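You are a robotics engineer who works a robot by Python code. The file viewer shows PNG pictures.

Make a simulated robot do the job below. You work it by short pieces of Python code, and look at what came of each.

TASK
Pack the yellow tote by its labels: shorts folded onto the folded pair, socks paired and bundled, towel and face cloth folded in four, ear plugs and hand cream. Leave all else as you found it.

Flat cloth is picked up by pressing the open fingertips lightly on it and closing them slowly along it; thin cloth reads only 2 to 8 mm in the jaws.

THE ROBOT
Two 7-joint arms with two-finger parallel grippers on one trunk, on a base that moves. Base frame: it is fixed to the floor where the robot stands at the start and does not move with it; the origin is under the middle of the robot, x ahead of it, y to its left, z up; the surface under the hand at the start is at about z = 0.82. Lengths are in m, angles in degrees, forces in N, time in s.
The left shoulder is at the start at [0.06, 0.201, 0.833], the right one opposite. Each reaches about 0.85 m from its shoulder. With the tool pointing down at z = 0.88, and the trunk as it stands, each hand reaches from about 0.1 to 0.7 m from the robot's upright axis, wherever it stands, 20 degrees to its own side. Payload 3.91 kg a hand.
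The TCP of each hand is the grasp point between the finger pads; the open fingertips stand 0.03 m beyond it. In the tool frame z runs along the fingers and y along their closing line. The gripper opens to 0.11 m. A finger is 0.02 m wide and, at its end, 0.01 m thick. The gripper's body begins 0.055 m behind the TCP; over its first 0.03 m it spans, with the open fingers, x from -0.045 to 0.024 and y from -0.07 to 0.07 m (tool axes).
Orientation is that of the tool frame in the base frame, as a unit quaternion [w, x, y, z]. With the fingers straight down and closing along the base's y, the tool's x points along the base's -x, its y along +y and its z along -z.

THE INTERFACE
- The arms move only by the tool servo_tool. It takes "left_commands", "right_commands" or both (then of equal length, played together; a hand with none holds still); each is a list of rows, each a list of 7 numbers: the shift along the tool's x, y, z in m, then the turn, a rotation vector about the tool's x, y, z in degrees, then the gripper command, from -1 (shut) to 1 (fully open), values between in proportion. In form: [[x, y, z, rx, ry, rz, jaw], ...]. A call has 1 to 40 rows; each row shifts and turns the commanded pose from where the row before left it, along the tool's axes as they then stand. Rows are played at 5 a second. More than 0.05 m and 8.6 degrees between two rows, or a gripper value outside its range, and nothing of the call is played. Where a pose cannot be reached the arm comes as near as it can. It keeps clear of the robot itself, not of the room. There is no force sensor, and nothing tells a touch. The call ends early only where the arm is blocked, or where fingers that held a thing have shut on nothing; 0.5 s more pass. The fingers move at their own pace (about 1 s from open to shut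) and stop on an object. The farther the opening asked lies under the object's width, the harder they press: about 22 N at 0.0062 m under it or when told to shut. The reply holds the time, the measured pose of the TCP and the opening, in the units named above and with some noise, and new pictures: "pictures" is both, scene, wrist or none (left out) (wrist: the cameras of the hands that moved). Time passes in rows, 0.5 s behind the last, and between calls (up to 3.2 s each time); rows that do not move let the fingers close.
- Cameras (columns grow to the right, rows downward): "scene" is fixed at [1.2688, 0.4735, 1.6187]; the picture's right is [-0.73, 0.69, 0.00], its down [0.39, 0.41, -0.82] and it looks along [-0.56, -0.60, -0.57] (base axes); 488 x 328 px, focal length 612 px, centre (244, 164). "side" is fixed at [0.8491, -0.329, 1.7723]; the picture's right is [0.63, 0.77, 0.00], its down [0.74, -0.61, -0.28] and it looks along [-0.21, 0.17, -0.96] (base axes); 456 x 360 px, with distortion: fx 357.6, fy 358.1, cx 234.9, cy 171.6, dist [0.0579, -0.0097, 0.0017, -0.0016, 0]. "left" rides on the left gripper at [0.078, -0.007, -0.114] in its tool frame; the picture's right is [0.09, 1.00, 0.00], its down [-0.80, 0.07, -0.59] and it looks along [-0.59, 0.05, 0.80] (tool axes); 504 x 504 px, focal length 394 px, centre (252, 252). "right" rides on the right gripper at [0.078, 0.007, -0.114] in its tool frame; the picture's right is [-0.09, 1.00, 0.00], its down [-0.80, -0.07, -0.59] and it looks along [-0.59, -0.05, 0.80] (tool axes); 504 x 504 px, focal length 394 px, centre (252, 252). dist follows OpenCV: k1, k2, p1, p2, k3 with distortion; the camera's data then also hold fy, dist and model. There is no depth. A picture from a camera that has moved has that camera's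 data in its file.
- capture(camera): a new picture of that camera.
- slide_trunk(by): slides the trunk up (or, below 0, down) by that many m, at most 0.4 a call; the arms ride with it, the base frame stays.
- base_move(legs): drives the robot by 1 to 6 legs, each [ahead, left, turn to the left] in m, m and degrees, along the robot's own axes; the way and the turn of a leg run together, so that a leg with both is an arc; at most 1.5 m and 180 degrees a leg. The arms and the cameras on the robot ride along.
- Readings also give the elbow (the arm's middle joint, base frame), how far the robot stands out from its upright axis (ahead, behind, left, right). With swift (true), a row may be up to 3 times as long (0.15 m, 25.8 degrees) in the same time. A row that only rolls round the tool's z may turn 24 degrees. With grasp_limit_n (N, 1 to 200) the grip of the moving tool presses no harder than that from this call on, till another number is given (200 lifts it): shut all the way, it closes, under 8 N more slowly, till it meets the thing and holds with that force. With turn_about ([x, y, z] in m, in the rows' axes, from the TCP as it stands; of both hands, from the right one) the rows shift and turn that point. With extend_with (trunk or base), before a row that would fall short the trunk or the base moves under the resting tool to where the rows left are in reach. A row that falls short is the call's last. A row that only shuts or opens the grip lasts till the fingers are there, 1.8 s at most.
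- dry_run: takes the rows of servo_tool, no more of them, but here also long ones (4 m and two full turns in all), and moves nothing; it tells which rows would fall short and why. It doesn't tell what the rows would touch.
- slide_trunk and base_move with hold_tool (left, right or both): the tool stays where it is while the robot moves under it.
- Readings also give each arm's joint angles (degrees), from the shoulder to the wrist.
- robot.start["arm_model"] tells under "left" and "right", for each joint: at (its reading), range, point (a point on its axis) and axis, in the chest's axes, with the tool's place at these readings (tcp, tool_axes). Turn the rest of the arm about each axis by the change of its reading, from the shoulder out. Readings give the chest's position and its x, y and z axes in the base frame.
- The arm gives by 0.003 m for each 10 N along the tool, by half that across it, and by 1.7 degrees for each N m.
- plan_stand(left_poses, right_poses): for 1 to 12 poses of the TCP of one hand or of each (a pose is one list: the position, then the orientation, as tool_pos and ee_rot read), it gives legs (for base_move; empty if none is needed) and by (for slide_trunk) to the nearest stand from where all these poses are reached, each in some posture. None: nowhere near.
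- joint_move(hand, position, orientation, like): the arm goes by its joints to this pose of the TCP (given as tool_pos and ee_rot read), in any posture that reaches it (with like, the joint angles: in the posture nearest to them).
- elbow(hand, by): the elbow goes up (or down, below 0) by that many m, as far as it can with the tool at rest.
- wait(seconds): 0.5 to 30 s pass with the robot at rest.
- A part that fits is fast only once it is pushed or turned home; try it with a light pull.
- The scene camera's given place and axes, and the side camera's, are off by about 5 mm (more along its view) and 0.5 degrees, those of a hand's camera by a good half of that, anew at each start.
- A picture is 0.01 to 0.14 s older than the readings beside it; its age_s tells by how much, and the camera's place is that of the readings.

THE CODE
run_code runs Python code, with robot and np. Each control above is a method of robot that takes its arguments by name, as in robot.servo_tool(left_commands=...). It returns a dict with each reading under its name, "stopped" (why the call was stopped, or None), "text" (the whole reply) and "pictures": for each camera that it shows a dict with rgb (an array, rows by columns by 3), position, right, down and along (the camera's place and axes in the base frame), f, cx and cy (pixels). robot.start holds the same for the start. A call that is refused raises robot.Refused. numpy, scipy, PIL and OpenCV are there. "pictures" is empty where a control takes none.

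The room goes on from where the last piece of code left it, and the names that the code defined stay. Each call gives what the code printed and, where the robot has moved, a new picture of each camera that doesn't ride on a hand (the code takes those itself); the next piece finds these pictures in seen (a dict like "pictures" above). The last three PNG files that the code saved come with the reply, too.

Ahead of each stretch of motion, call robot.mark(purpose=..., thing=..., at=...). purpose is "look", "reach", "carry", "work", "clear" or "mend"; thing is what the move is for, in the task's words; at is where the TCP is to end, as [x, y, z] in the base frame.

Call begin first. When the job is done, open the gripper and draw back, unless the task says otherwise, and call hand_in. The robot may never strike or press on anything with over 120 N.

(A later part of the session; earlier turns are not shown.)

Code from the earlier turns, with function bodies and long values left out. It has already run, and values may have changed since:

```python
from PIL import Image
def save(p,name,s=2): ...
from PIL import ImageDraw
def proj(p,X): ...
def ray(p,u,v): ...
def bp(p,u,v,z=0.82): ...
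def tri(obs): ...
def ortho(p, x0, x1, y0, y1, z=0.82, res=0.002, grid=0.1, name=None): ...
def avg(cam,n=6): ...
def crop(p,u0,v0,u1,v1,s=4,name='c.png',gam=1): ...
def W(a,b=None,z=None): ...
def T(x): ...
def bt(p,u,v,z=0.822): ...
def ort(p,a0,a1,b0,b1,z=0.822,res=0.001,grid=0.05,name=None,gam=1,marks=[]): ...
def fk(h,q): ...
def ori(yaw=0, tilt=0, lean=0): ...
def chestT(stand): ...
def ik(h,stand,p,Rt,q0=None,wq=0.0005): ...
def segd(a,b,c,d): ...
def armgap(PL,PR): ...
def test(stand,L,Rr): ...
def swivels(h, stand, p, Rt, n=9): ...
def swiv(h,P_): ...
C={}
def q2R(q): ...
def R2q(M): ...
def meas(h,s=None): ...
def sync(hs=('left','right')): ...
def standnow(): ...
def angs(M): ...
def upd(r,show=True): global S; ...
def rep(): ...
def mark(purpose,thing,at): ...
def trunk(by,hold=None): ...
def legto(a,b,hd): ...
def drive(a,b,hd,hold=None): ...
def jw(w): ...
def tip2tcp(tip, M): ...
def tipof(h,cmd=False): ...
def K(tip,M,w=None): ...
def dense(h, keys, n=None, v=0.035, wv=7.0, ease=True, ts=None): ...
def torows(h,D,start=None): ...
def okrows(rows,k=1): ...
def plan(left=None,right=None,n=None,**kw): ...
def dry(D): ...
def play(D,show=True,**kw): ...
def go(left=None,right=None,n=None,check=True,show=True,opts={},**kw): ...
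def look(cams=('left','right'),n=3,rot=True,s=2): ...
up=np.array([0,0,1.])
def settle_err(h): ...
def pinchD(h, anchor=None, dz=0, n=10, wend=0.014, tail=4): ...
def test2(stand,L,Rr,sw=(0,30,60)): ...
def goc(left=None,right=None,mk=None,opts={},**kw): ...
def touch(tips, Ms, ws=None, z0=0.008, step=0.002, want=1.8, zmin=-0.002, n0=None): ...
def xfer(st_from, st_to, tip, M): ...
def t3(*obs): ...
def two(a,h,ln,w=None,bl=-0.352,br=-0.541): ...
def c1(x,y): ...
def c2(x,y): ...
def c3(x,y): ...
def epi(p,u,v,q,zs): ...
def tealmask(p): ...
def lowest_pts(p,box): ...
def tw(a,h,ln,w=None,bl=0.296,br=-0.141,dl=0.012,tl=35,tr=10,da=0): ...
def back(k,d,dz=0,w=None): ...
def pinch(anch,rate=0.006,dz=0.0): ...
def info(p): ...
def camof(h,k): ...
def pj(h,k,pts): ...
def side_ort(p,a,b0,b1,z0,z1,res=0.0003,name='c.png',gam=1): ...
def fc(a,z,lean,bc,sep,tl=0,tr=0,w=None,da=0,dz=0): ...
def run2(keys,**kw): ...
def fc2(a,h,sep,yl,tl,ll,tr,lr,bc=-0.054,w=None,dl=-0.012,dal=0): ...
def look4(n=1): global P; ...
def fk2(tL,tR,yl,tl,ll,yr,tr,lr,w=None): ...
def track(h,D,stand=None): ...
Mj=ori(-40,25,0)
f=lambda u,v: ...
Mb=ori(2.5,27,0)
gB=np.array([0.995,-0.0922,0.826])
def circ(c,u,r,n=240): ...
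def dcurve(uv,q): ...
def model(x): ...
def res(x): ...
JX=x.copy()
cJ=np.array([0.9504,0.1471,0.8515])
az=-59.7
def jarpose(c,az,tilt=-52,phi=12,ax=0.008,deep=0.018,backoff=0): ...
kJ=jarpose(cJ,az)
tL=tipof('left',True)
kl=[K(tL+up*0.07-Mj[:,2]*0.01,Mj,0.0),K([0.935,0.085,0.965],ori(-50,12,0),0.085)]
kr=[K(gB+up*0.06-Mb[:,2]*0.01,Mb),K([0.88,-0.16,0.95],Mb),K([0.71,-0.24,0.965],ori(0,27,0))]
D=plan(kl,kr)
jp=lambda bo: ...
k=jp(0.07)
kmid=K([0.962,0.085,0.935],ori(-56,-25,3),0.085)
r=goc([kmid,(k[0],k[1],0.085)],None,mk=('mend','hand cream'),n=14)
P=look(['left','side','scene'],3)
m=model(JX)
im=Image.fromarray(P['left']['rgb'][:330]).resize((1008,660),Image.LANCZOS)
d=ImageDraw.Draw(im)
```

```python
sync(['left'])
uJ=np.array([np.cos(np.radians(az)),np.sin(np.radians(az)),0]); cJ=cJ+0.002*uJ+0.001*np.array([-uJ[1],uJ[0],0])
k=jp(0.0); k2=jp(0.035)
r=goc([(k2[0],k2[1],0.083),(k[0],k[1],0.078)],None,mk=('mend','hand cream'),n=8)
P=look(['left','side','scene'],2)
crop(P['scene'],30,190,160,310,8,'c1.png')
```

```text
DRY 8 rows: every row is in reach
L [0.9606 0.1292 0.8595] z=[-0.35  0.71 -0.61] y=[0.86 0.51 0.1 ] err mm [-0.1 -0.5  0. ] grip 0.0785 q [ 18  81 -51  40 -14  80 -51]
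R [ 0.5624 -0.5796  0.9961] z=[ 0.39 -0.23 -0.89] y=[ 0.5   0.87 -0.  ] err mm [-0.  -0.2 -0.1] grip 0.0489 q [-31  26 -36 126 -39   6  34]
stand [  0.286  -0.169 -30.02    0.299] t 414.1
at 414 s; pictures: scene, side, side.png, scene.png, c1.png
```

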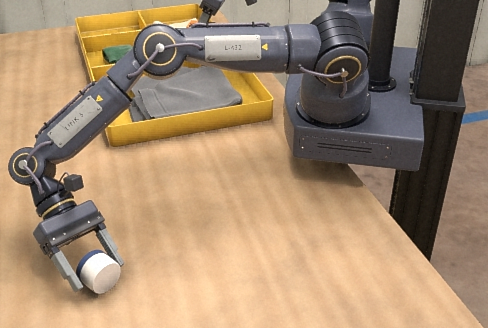

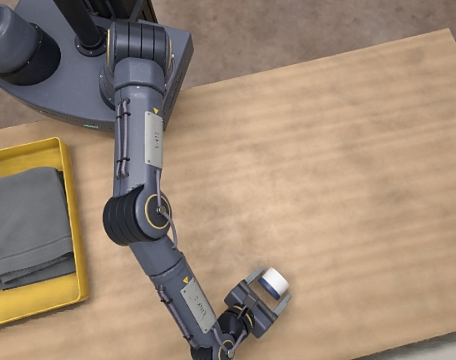

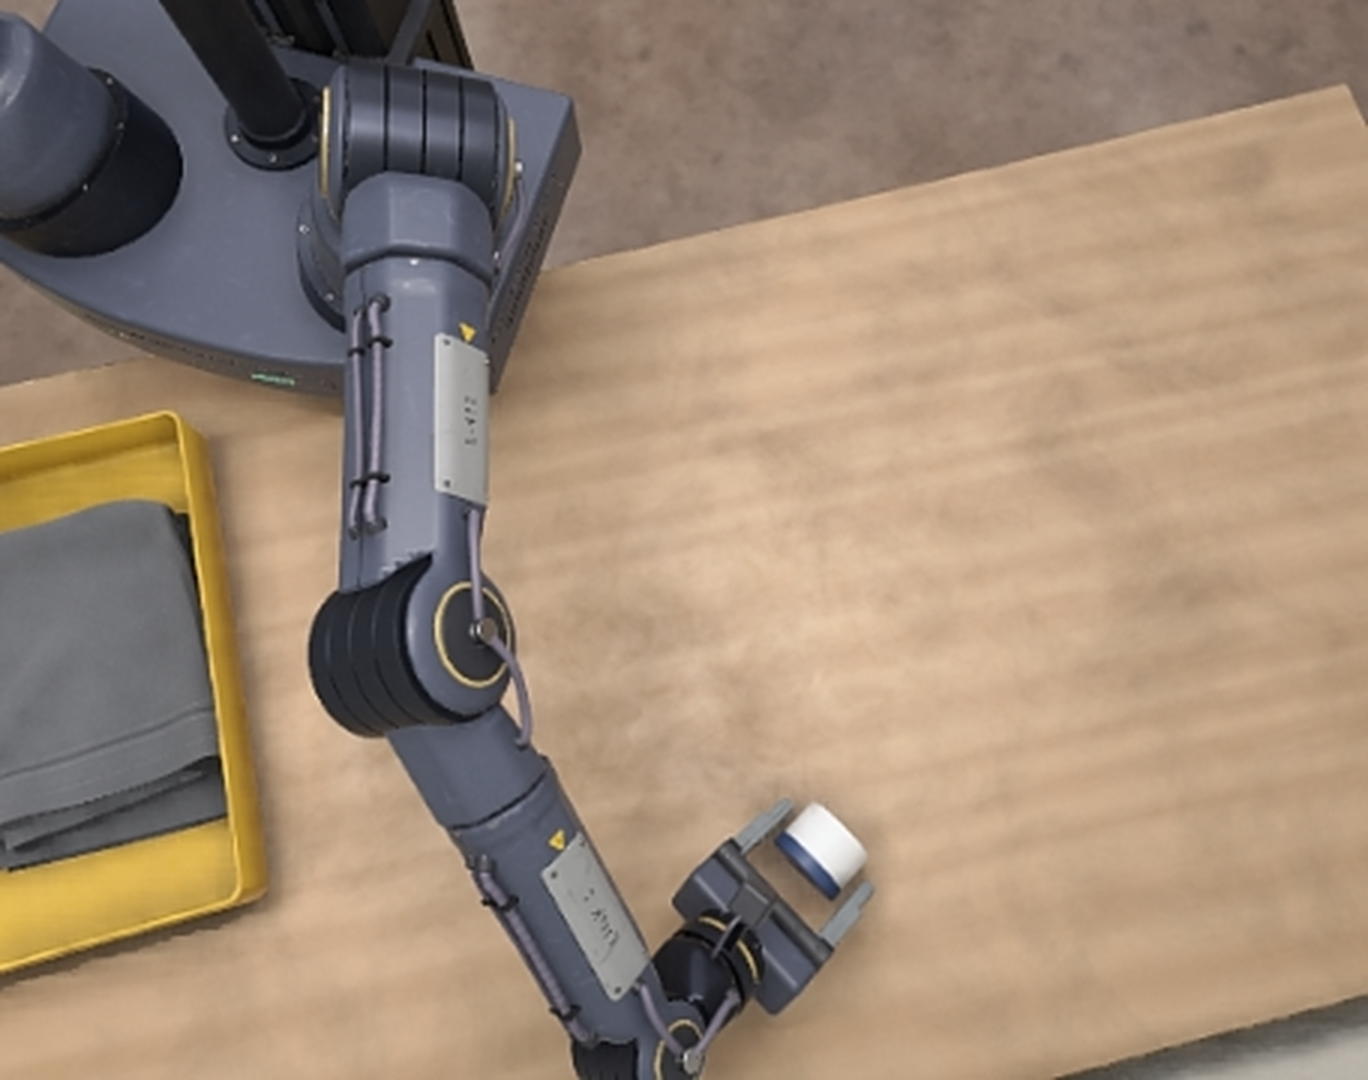

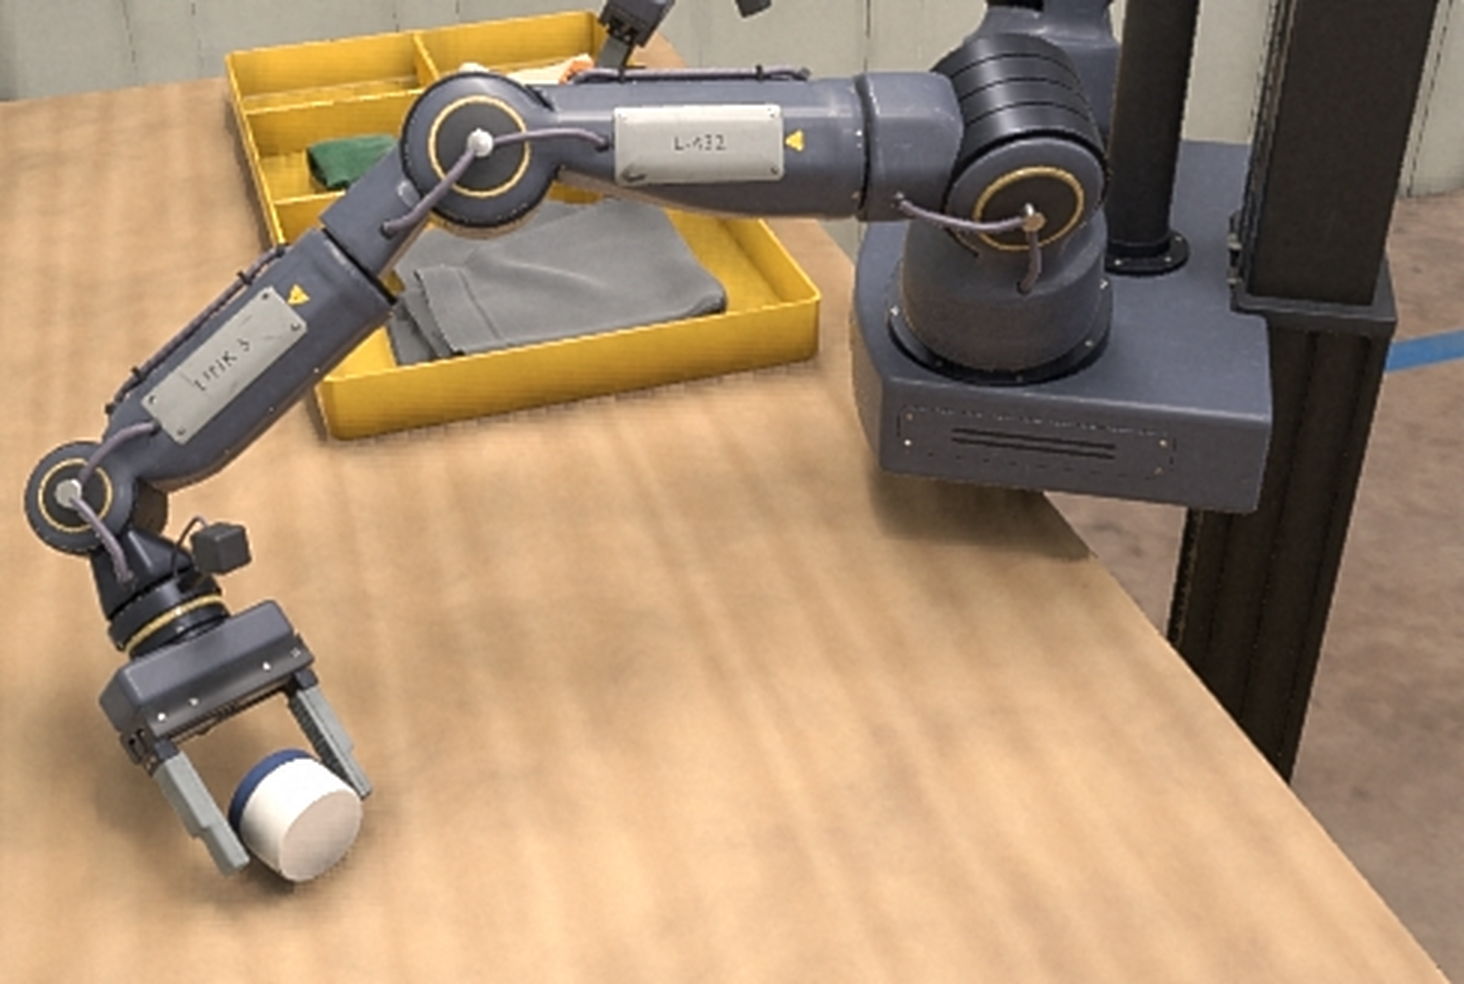

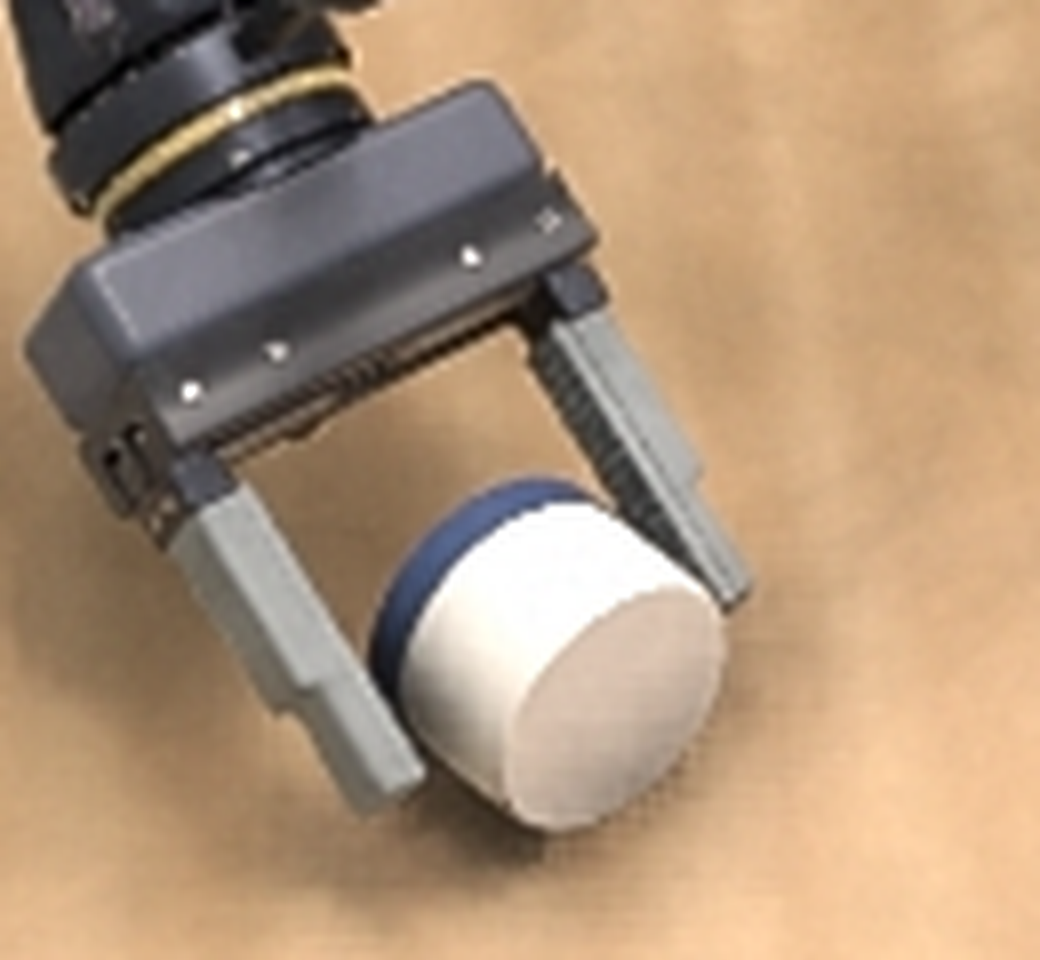

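```python
k=jarpose(cJ,az,-52,6,0.0115,0.020,0)
mark('mend','hand cream',k[0])
go(left=[(k[0],k[1],0.071),(k[0],k[1],0.064),(k[0],k[1],0.0575),(k[0],k[1],0.0575)],n=7,ease=False,ts=[2/7,4/7,6/7,1.0],opts={'grasp_limit_n':200})
P=look(['left','scene'],2)
crop(P['scene'],30,190,160,310,8,'c1.png')
```

```text
L [0.9617 0.1285 0.8579] z=[-0.35  0.71 -0.61] y=[0.86 0.51 0.1 ] err mm [ 0.2 -0.4  0.3] grip 0.0637 q [ 19  81 -50  40 -14  80 -51]
R [ 0.5623 -0.5797  0.9961] z=[ 0.39 -0.23 -0.89] y=[ 0.5   0.87 -0.  ] err mm [-0.1 -0.3 -0.1] grip 0.0489 q [-31  26 -36 126 -39   6  34]
stand [  0.286  -0.169 -30.02    0.299] t 416.3
at 416 s; pictures: scene, side, left.png, scene.png, c1.png
```

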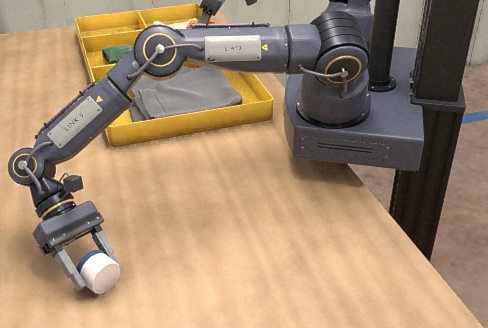

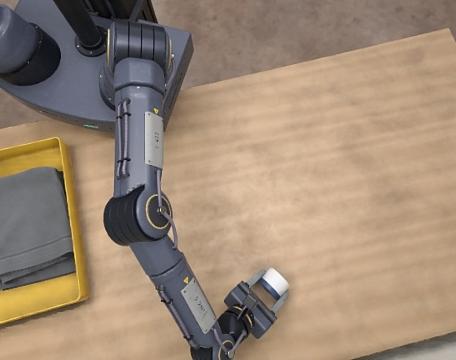

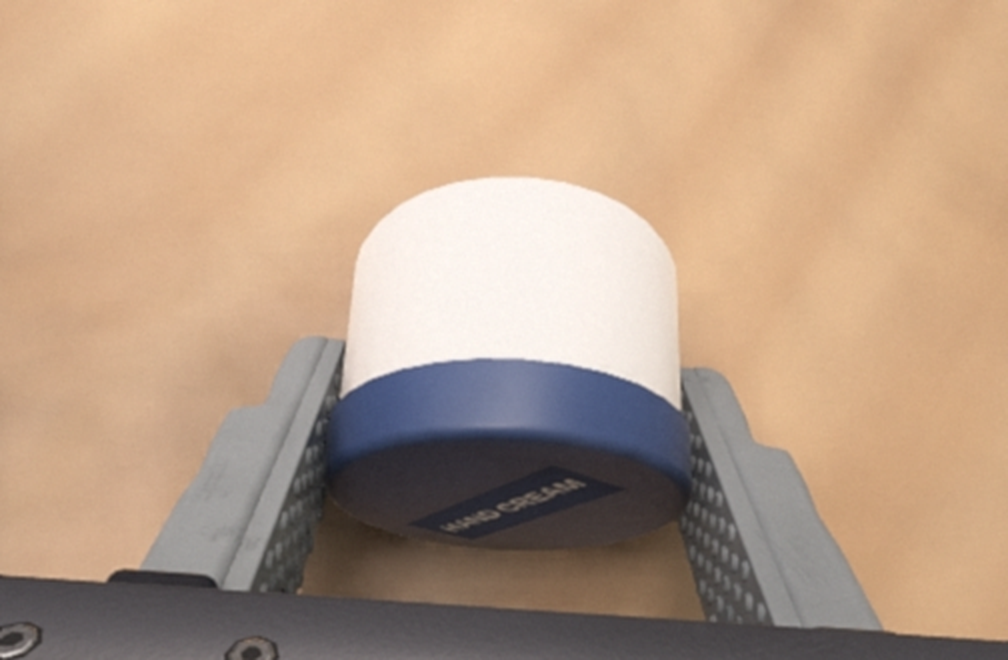

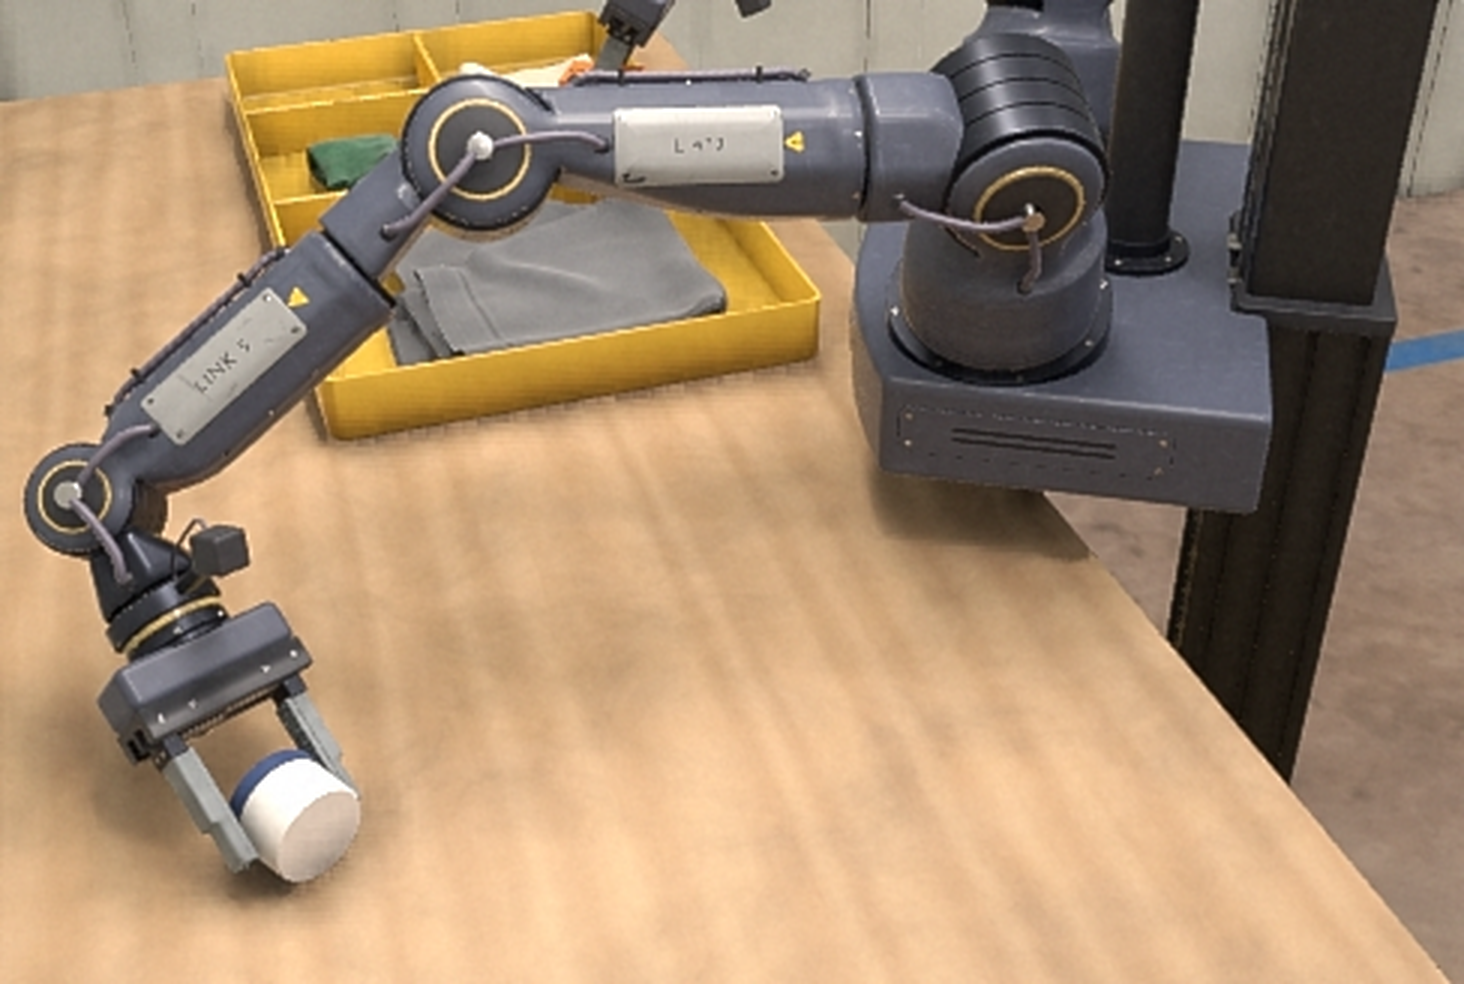

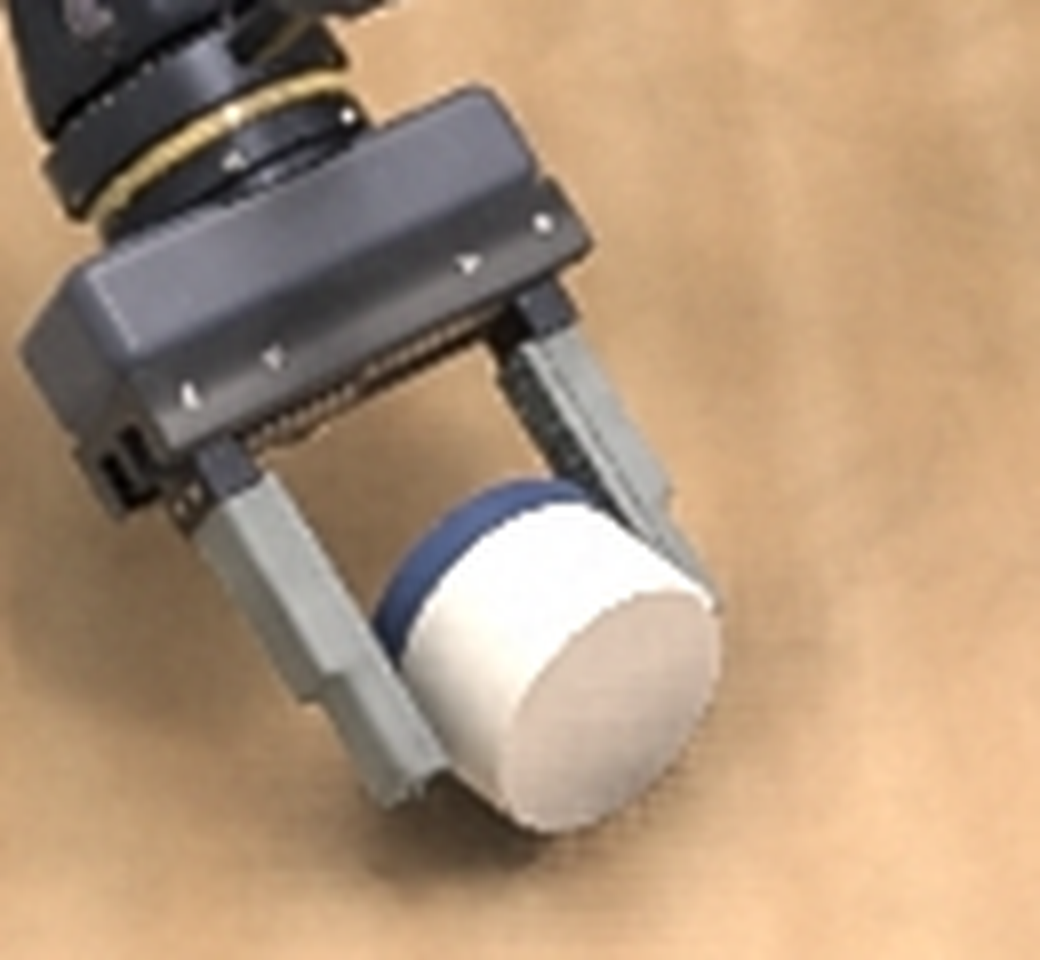

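```python
tc,M=C['left']; cT=M.T@(cJ-tc); uT=M.T@uJ; print(cT,uT)
def jk(c,M,w=None): return (np.array(c,float)-M@cT,M,w)
ks=[jk(cJ+[-0.003,0,0.025],ori(-60,-46,5)),jk([0.925,0.10,0.905],ori(-64,-15,2)),jk([0.87,-0.01,0.925],ori(-72,20,0)),jk([0.81,-0.14,0.95],ori(-80,38,0))]
print(ks[-1][1]@uT)
D=plan(ks,None,n=22); print(track('left',D['left'])[::3])
r=goc(ks,None,mk=('mend','hand cream'),n=22)
P=look(['left','scene'],2)
```

```text
[ 0.0071 -0.      0.0191] [-0.6157 -0.     -0.788 ]
[-0.  0.  1.]
[[  18   80  -50   41  -14   79  -51]
 [  15   68  -48   55  -12   69  -56]
 [  13   55  -42   69   -7   58  -63]
 [  16   44  -33   81   -1   48  -73]
 [  23   34  -22   92    8   41  -86]
 [  31   28  -10  103   21   36 -101]
 [  35   26    2  112   32   32 -111]
 [  37   26    7  115   38   29 -116]]
DRY 22 rows: every row is in reach
L [ 0.8088 -0.1349  0.9693] z=[ 0.11 -0.6  -0.79] y=[ 0.98  0.17 -0.  ] err mm [-0.1 -0.9 -0.1] grip 0.0637 q [  35   26    6  115   38   29 -117]
R [ 0.5623 -0.5797  0.996 ] z=[ 0.39 -0.23 -0.89] y=[ 0.5   0.87 -0.  ] err mm [-0.1 -0.3 -0.2] grip 0.0489 q [-30  26 -36 126 -39   6  34]
stand [  0.286  -0.169 -30.02    0.3  ] t 421.2
at 421 s; pictures: scene, side, left.png, scene.png
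```

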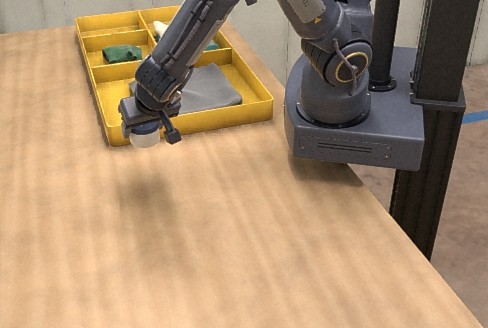

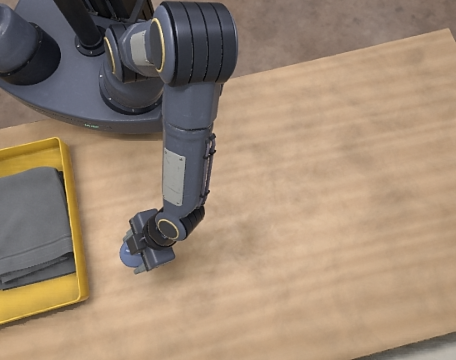

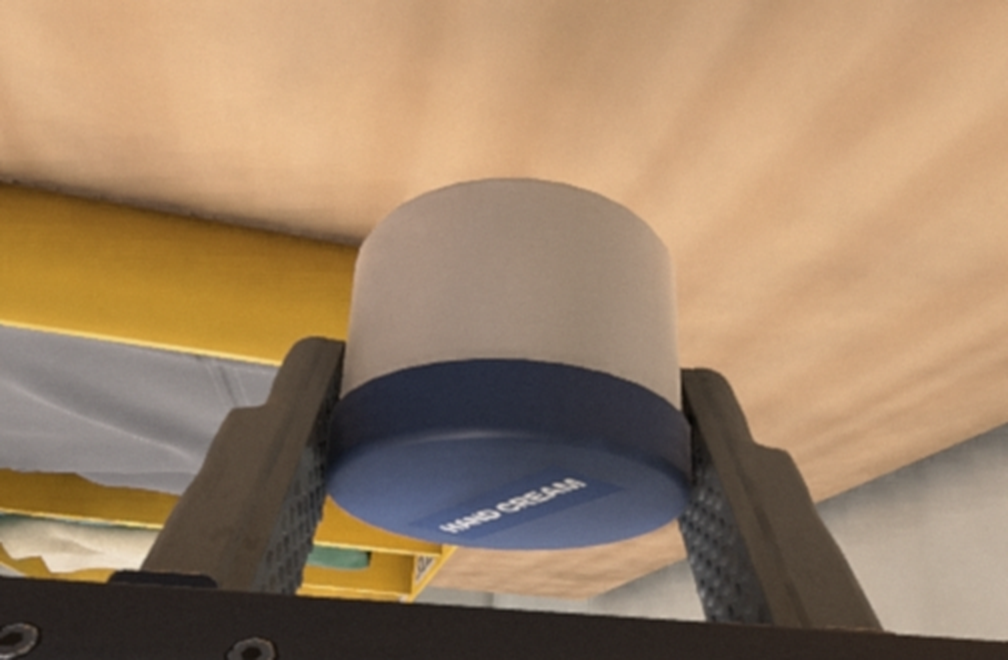

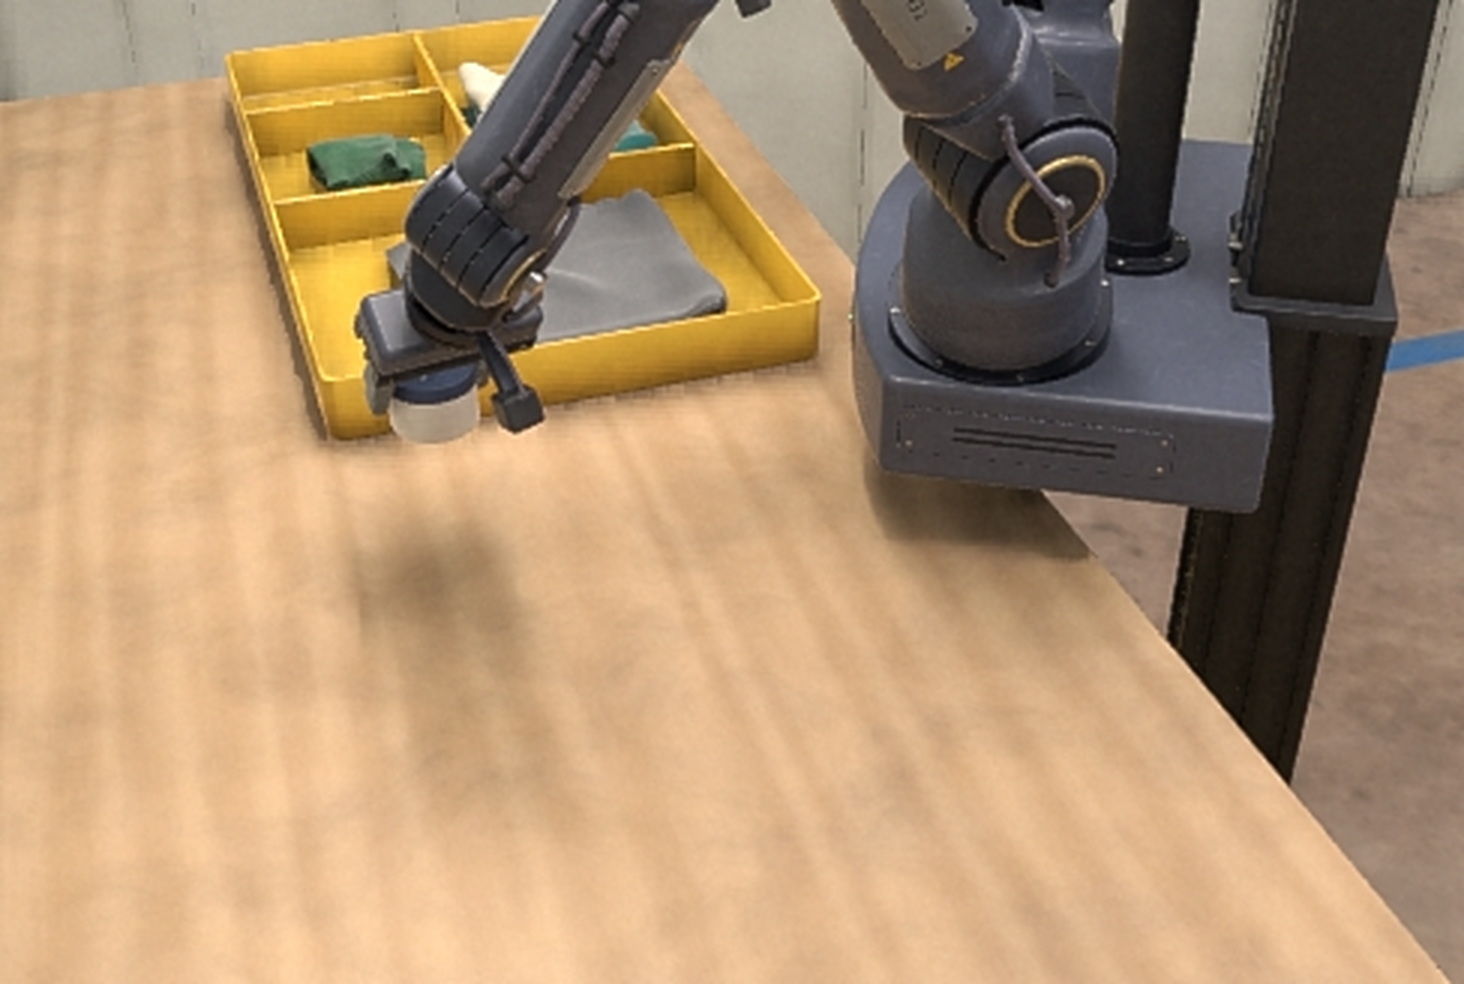

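```python
mark('carry','ear plugs and hand cream',[0.64,-0.97,0.996])
drive(0.24,-0.68,-10)
look4(3)
ort(P['right'],0.62,0.95,-1.10,-0.78,z=0.874,res=0.0004,grid=0.02,name='top.png')
```

```text
leg [ 0.133 -0.498 20.02 ]
L [ 0.7209 -0.4644  0.9697] z=[ 0.31 -0.53 -0.79] y=[ 0.87  0.5  -0.  ] err mm [0. 0. 0.] grip 0.0637 q [  36   25    6  115   38   29 -117]
R [ 0.6413 -0.9668  0.9964] z=[ 0.45 -0.08 -0.89] y=[ 0.17  0.99 -0.  ] err mm [0. 0. 0.] grip 0.0489 q [-31  26 -36 126 -39   6  34]
stand [  0.244  -0.677 -10.02    0.3  ] t 424.3
at 424 s; pictures: scene, side, side.png, both.png, top.png
```

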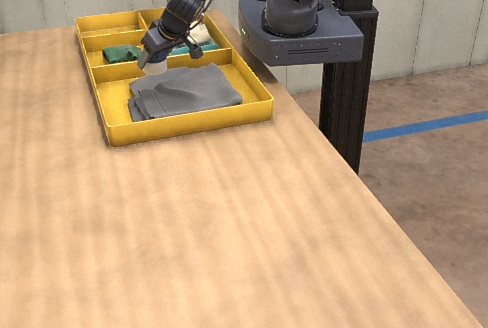

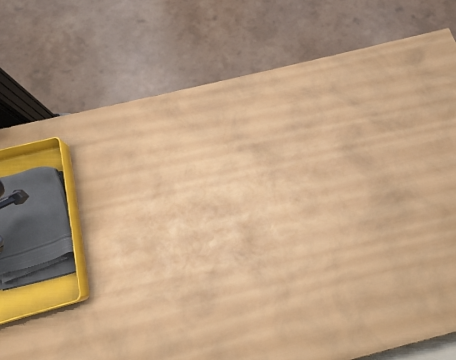

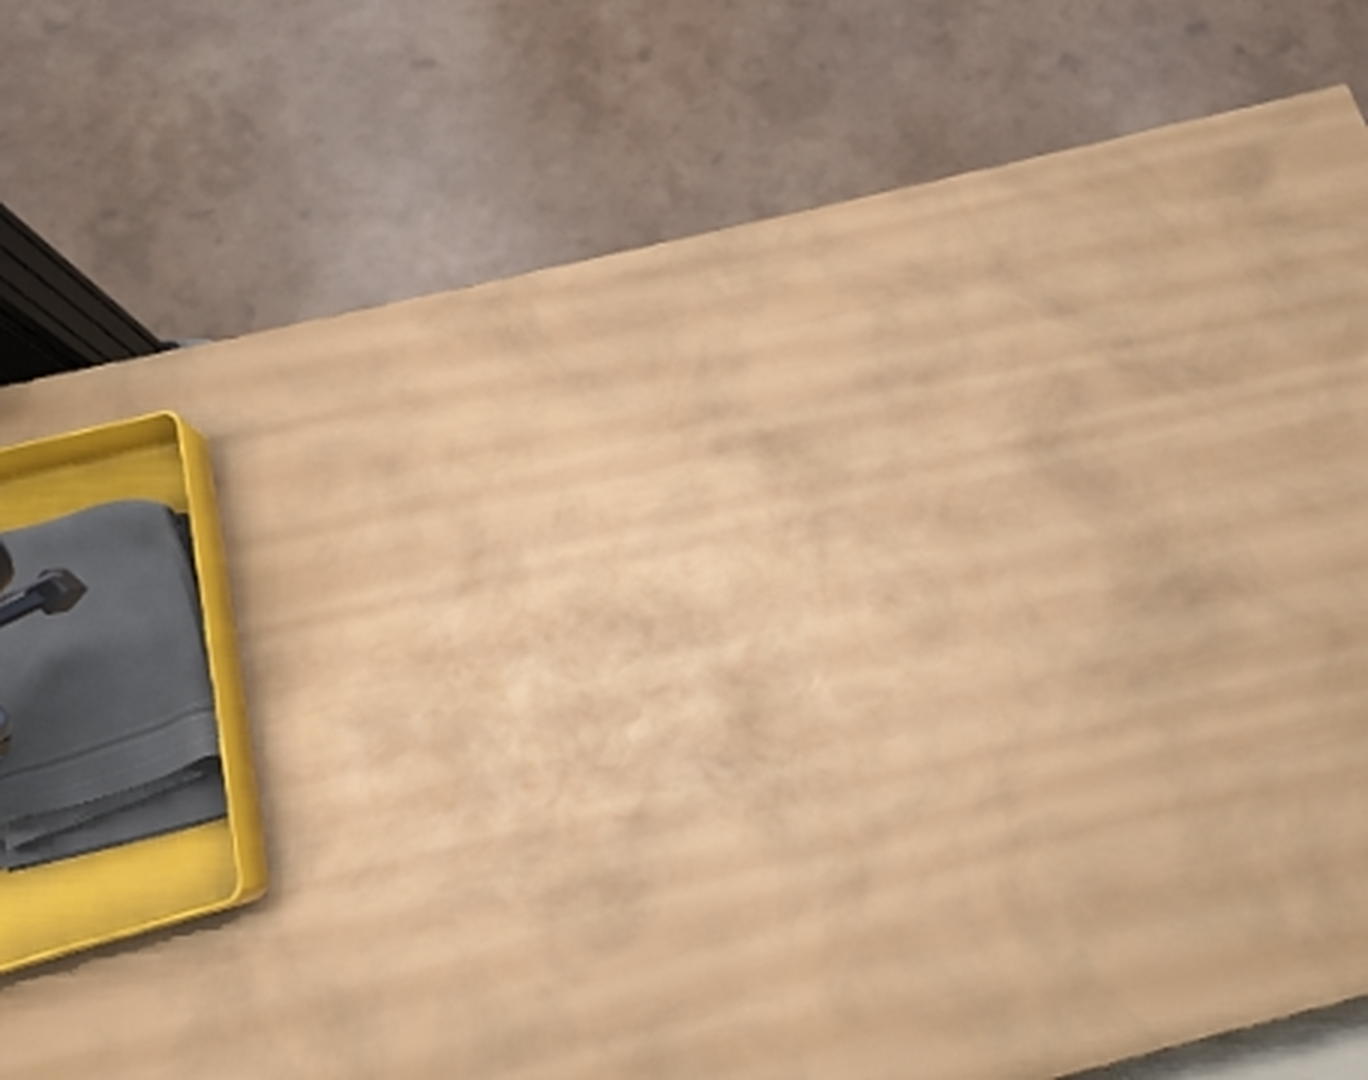

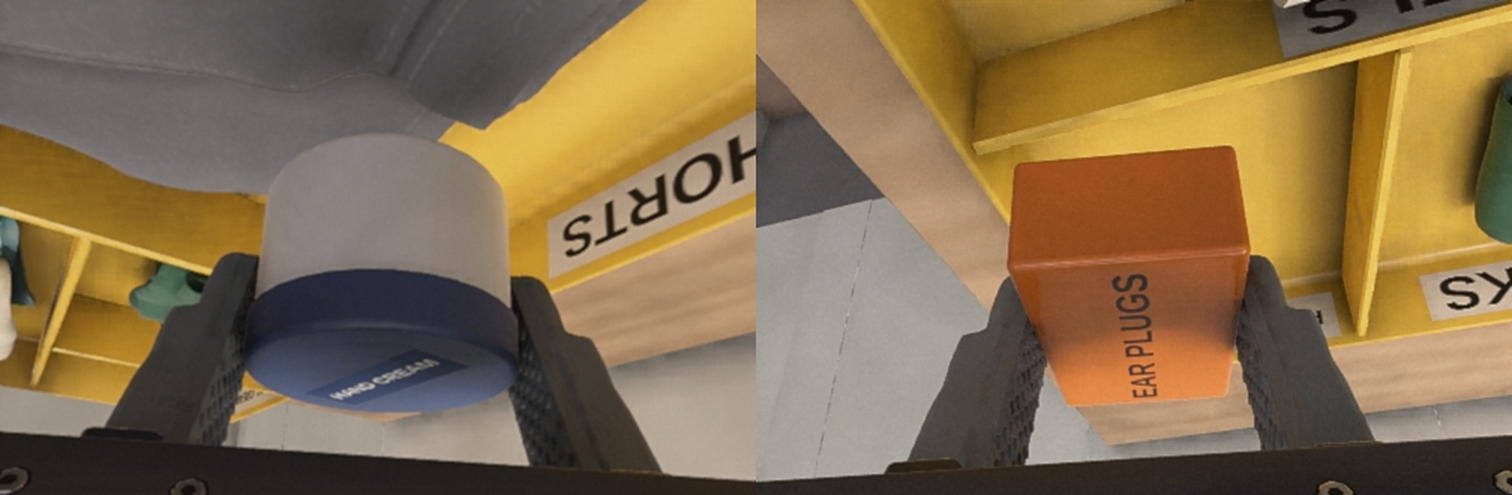

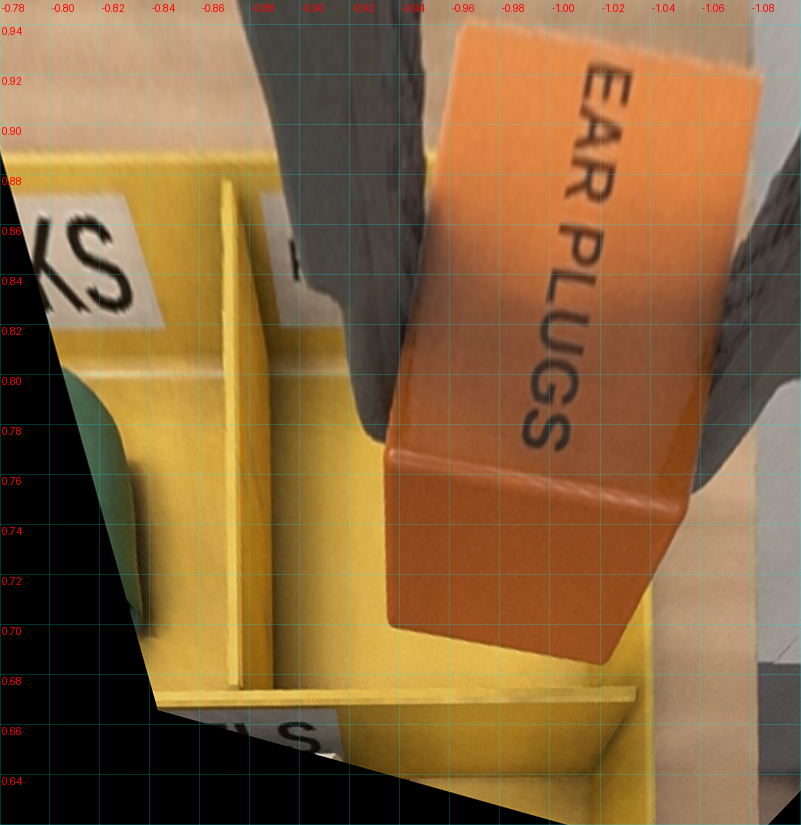

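```python
Mp=ori(0,27,0); pB=np.array([0.7285,-0.936,0.830])
r=goc(None,[K(pB+[-0.012,-0.004,0.10],ori(-2,27,0)),K(pB+[0,0,0.05],Mp),K(pB+[0,0,0.012],Mp),K(pB,Mp)],mk=('carry','ear plugs'),n=13,ts=[0.35,0.58,0.82,1.0])
P=look(['right'],2)
```

```text
DRY 13 rows: every row is in reach
L [ 0.7211 -0.4649  0.9696] z=[ 0.3  -0.53 -0.79] y=[ 0.87  0.5  -0.  ] err mm [ 0.2 -0.5 -0.1] grip 0.0637 q [  36   25    6  115   38   29 -117]
R [ 0.7148 -0.9363  0.8626] z=[ 0.46 -0.   -0.89] y=[ 0.  1. -0.] err mm [-0.1 -0.3  1.3] grip 0.0489 q [-20  56 -29 111 -34 -12  29]
stand [  0.244  -0.677 -10.02    0.3  ] t 427.0
at 427 s; pictures: scene, side, right.png
```

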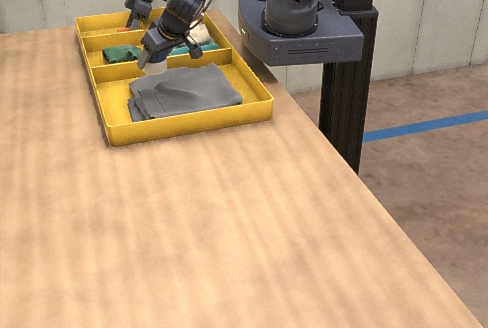

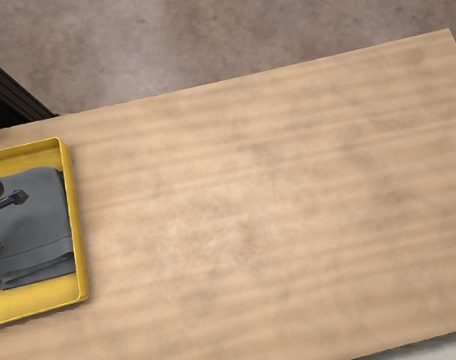

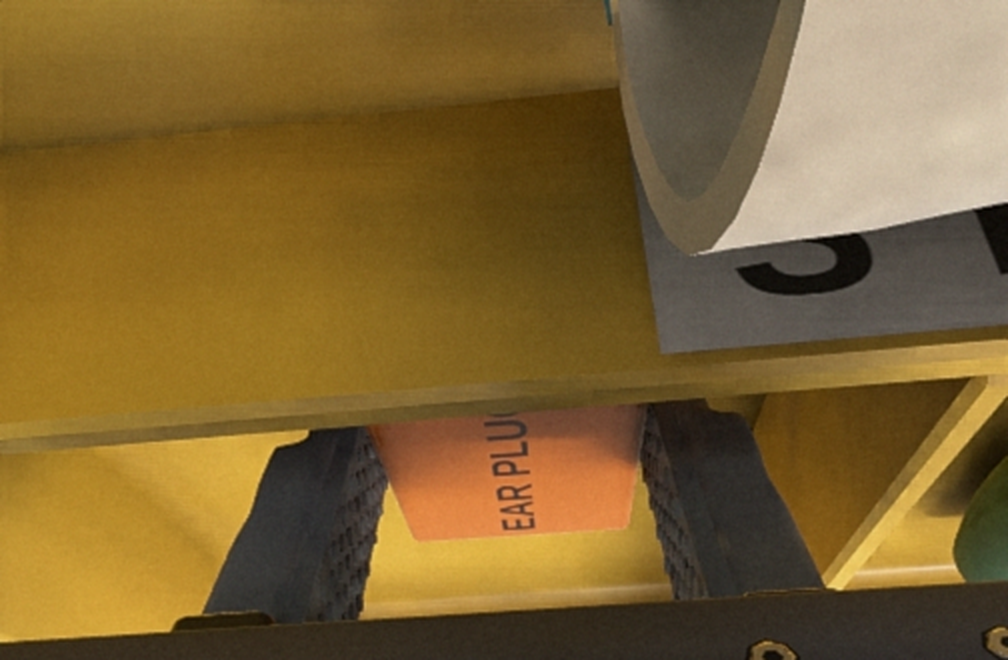

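```python
k0=(C['right'][0],C['right'][1],0.063)
mark('clear','ear plugs',K([0.52,-0.99,1.0],ori(0,0,0))[0])
go(right=[k0],n=2,show=False)
go(right=[K(pB+[-0.003,0,0.04],Mp,0.063),K(pB+[-0.02,-0.003,0.095],Mp,0.063)],n=5,show=False)
Mq=ori(-55,38,0); pJ=np.array([0.812,-0.962,0.848])
kl=[jk([0.78,-0.68,0.955],ori(-57,38,0)),jk(pJ+[-0.003,0.04,0.10],Mq),jk(pJ+[0,0,0.07],Mq)]
kr=[K([0.60,-0.97,0.985],ori(0,12,0),0.063),K([0.52,-0.99,1.0],ori(0,0,0),0.063)]
D={'left':dense('left',kl,n=20),'right':dense('right',kr,n=11)}; D['right']+= [D['right'][-1]]*9
print(all(okrows(torows(h,d)) for h,d in D.items())); r=dry(D)
if 'every row' in r['text']:
    mark('carry','hand cream',kl[-1][0]); play(D)
P=look(['left','right','scene'],3)
```

```text
True
DRY 20 rows: every row is in reach
L [ 0.8084 -0.9571  0.9368] z=[ 0.35 -0.5  -0.79] y=[0.82 0.57 0.  ] err mm [-0.1 -0.1 -0.6] grip 0.0637 q [-43  75 -25  67  46  19 -50]
R [ 0.5194 -0.9915  1.0295] z=[-0.  0. -1.] y=[-0.  1.  0.] err mm [-0.6 -1.5 -0.5] grip 0.0629 q [ -2   8  -6 126 -26  48   4]
stand [  0.244  -0.677 -10.02    0.299] t 435.1
at 435 s; pictures: scene, side, left.png, right.png, scene.png
```

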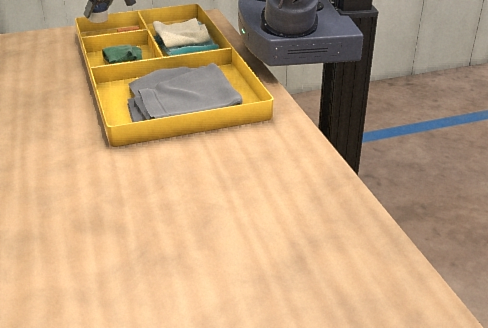

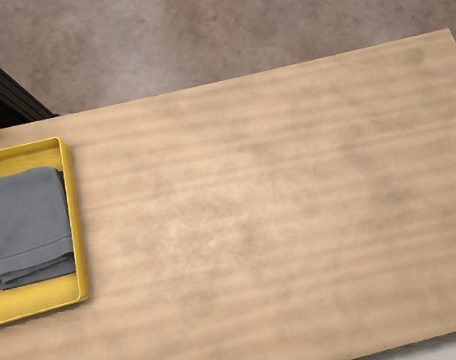

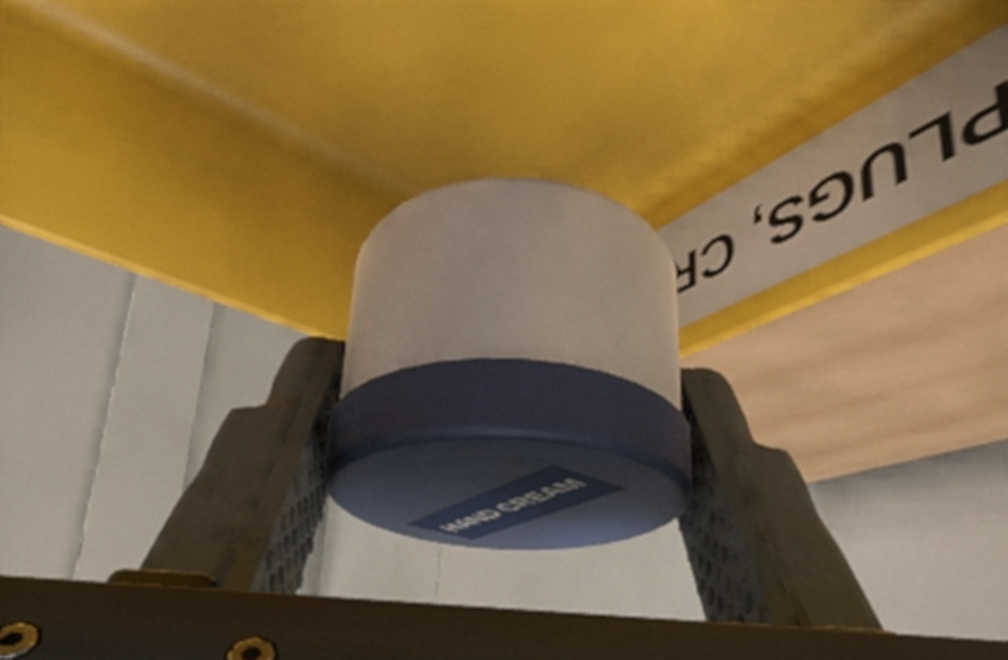

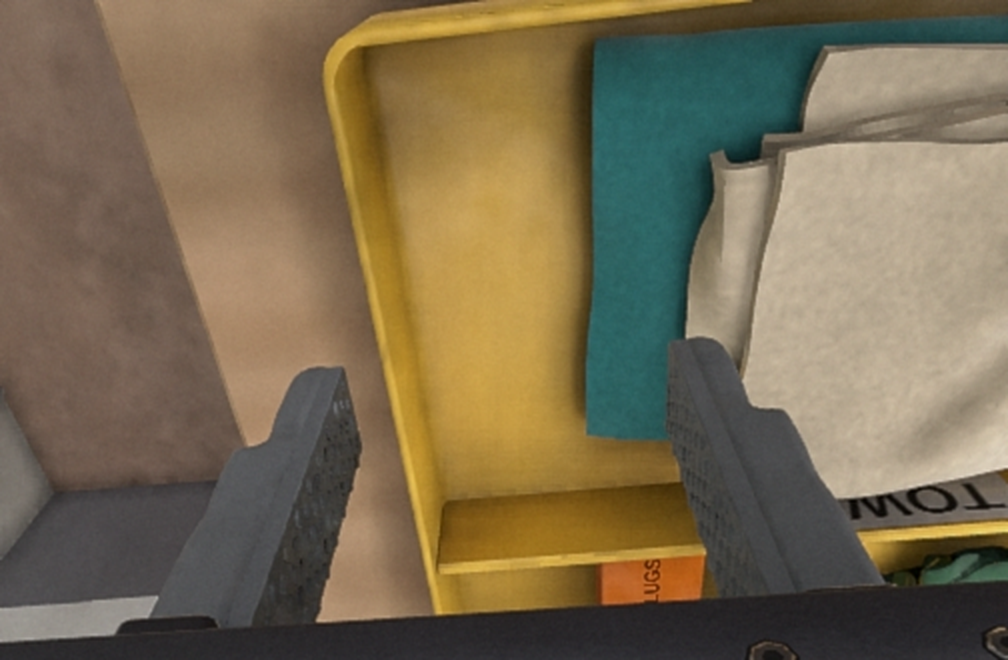

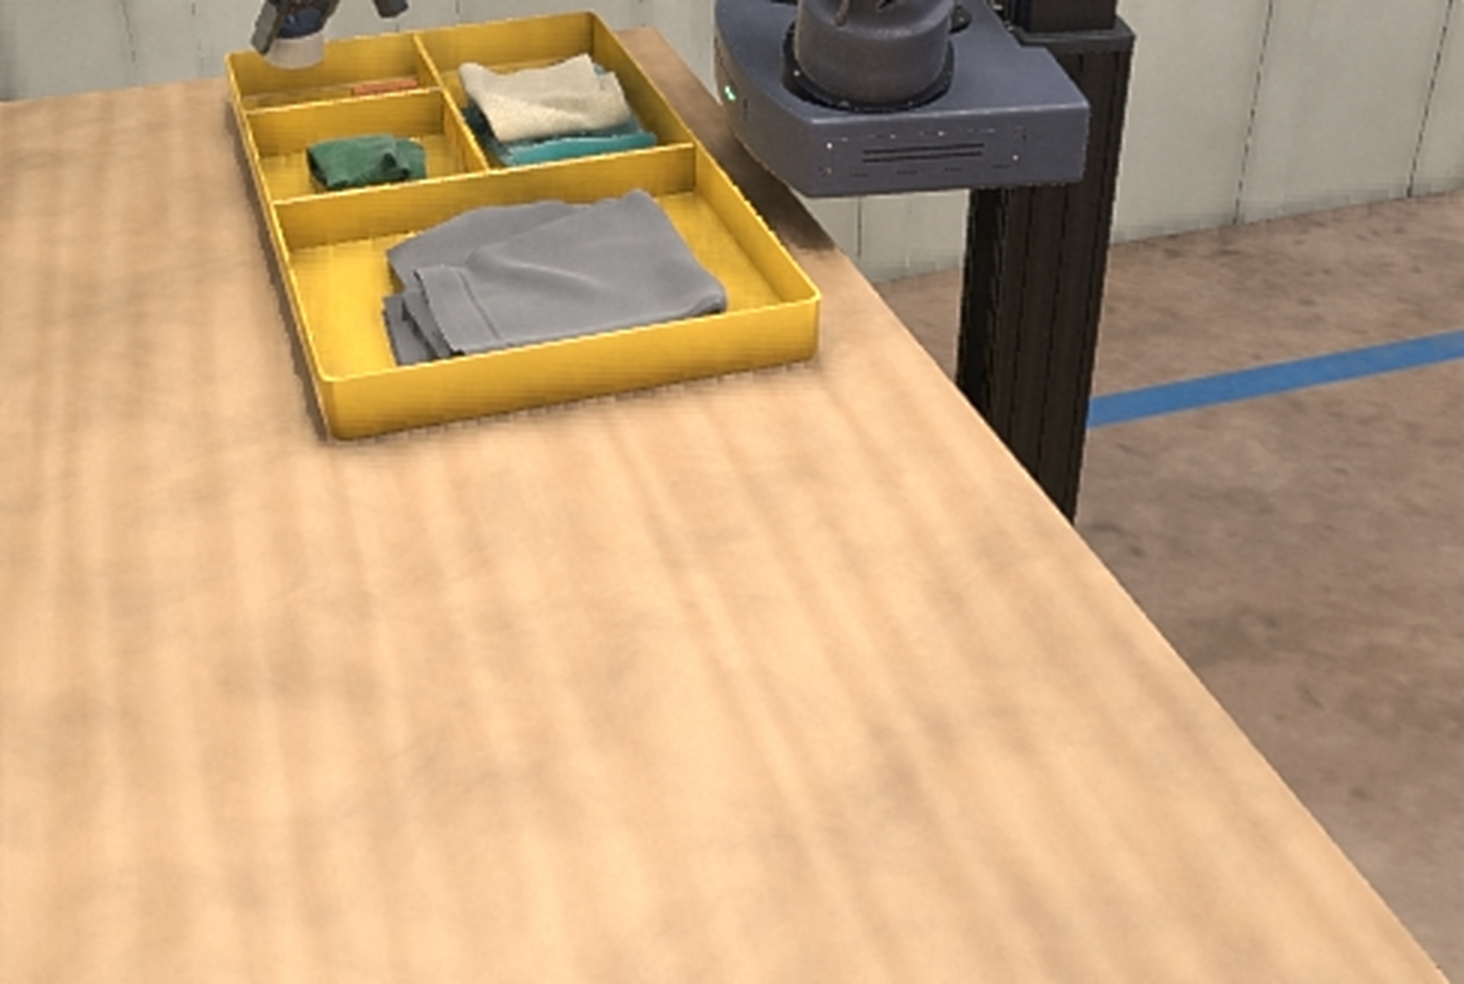

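```python
PFC=avg('right',6)
b0=settle_err('left')[2]
r=goc([jk(pJ+[0,0,0.015],Mq),jk(pJ+[0,0,0.001],Mq)],None,mk=('carry','hand cream'),n=8,ts=[0.62,1.0])
dz=0.001
while settle_err('left')[2]-b0<0.9 and dz>-0.005:
    dz-=0.002; go(left=[jk(pJ+[0,0,dz],Mq)],n=1,show=False); print(dz,settle_err('left'))
P=look(['left','scene'],2)
```

```text
DRY 8 rows: every row is in reach
L [ 0.8089 -0.9571  0.869 ] z=[ 0.35 -0.5  -0.79] y=[0.82 0.57 0.  ] err mm [ 0.4 -0.1  0.6] grip 0.0637 q [-37  82 -18  64  46  12 -54]
R [ 0.5193 -0.9917  1.0296] z=[-0.  0. -1.] y=[-0.  1.  0.] err mm [-0.7 -1.7 -0.4] grip 0.0629 q [ -2   8  -6 126 -26  48   4]
stand [  0.244  -0.677 -10.02    0.299] t 436.8
at 437 s; pictures: scene, side, left.png, scene.png
```

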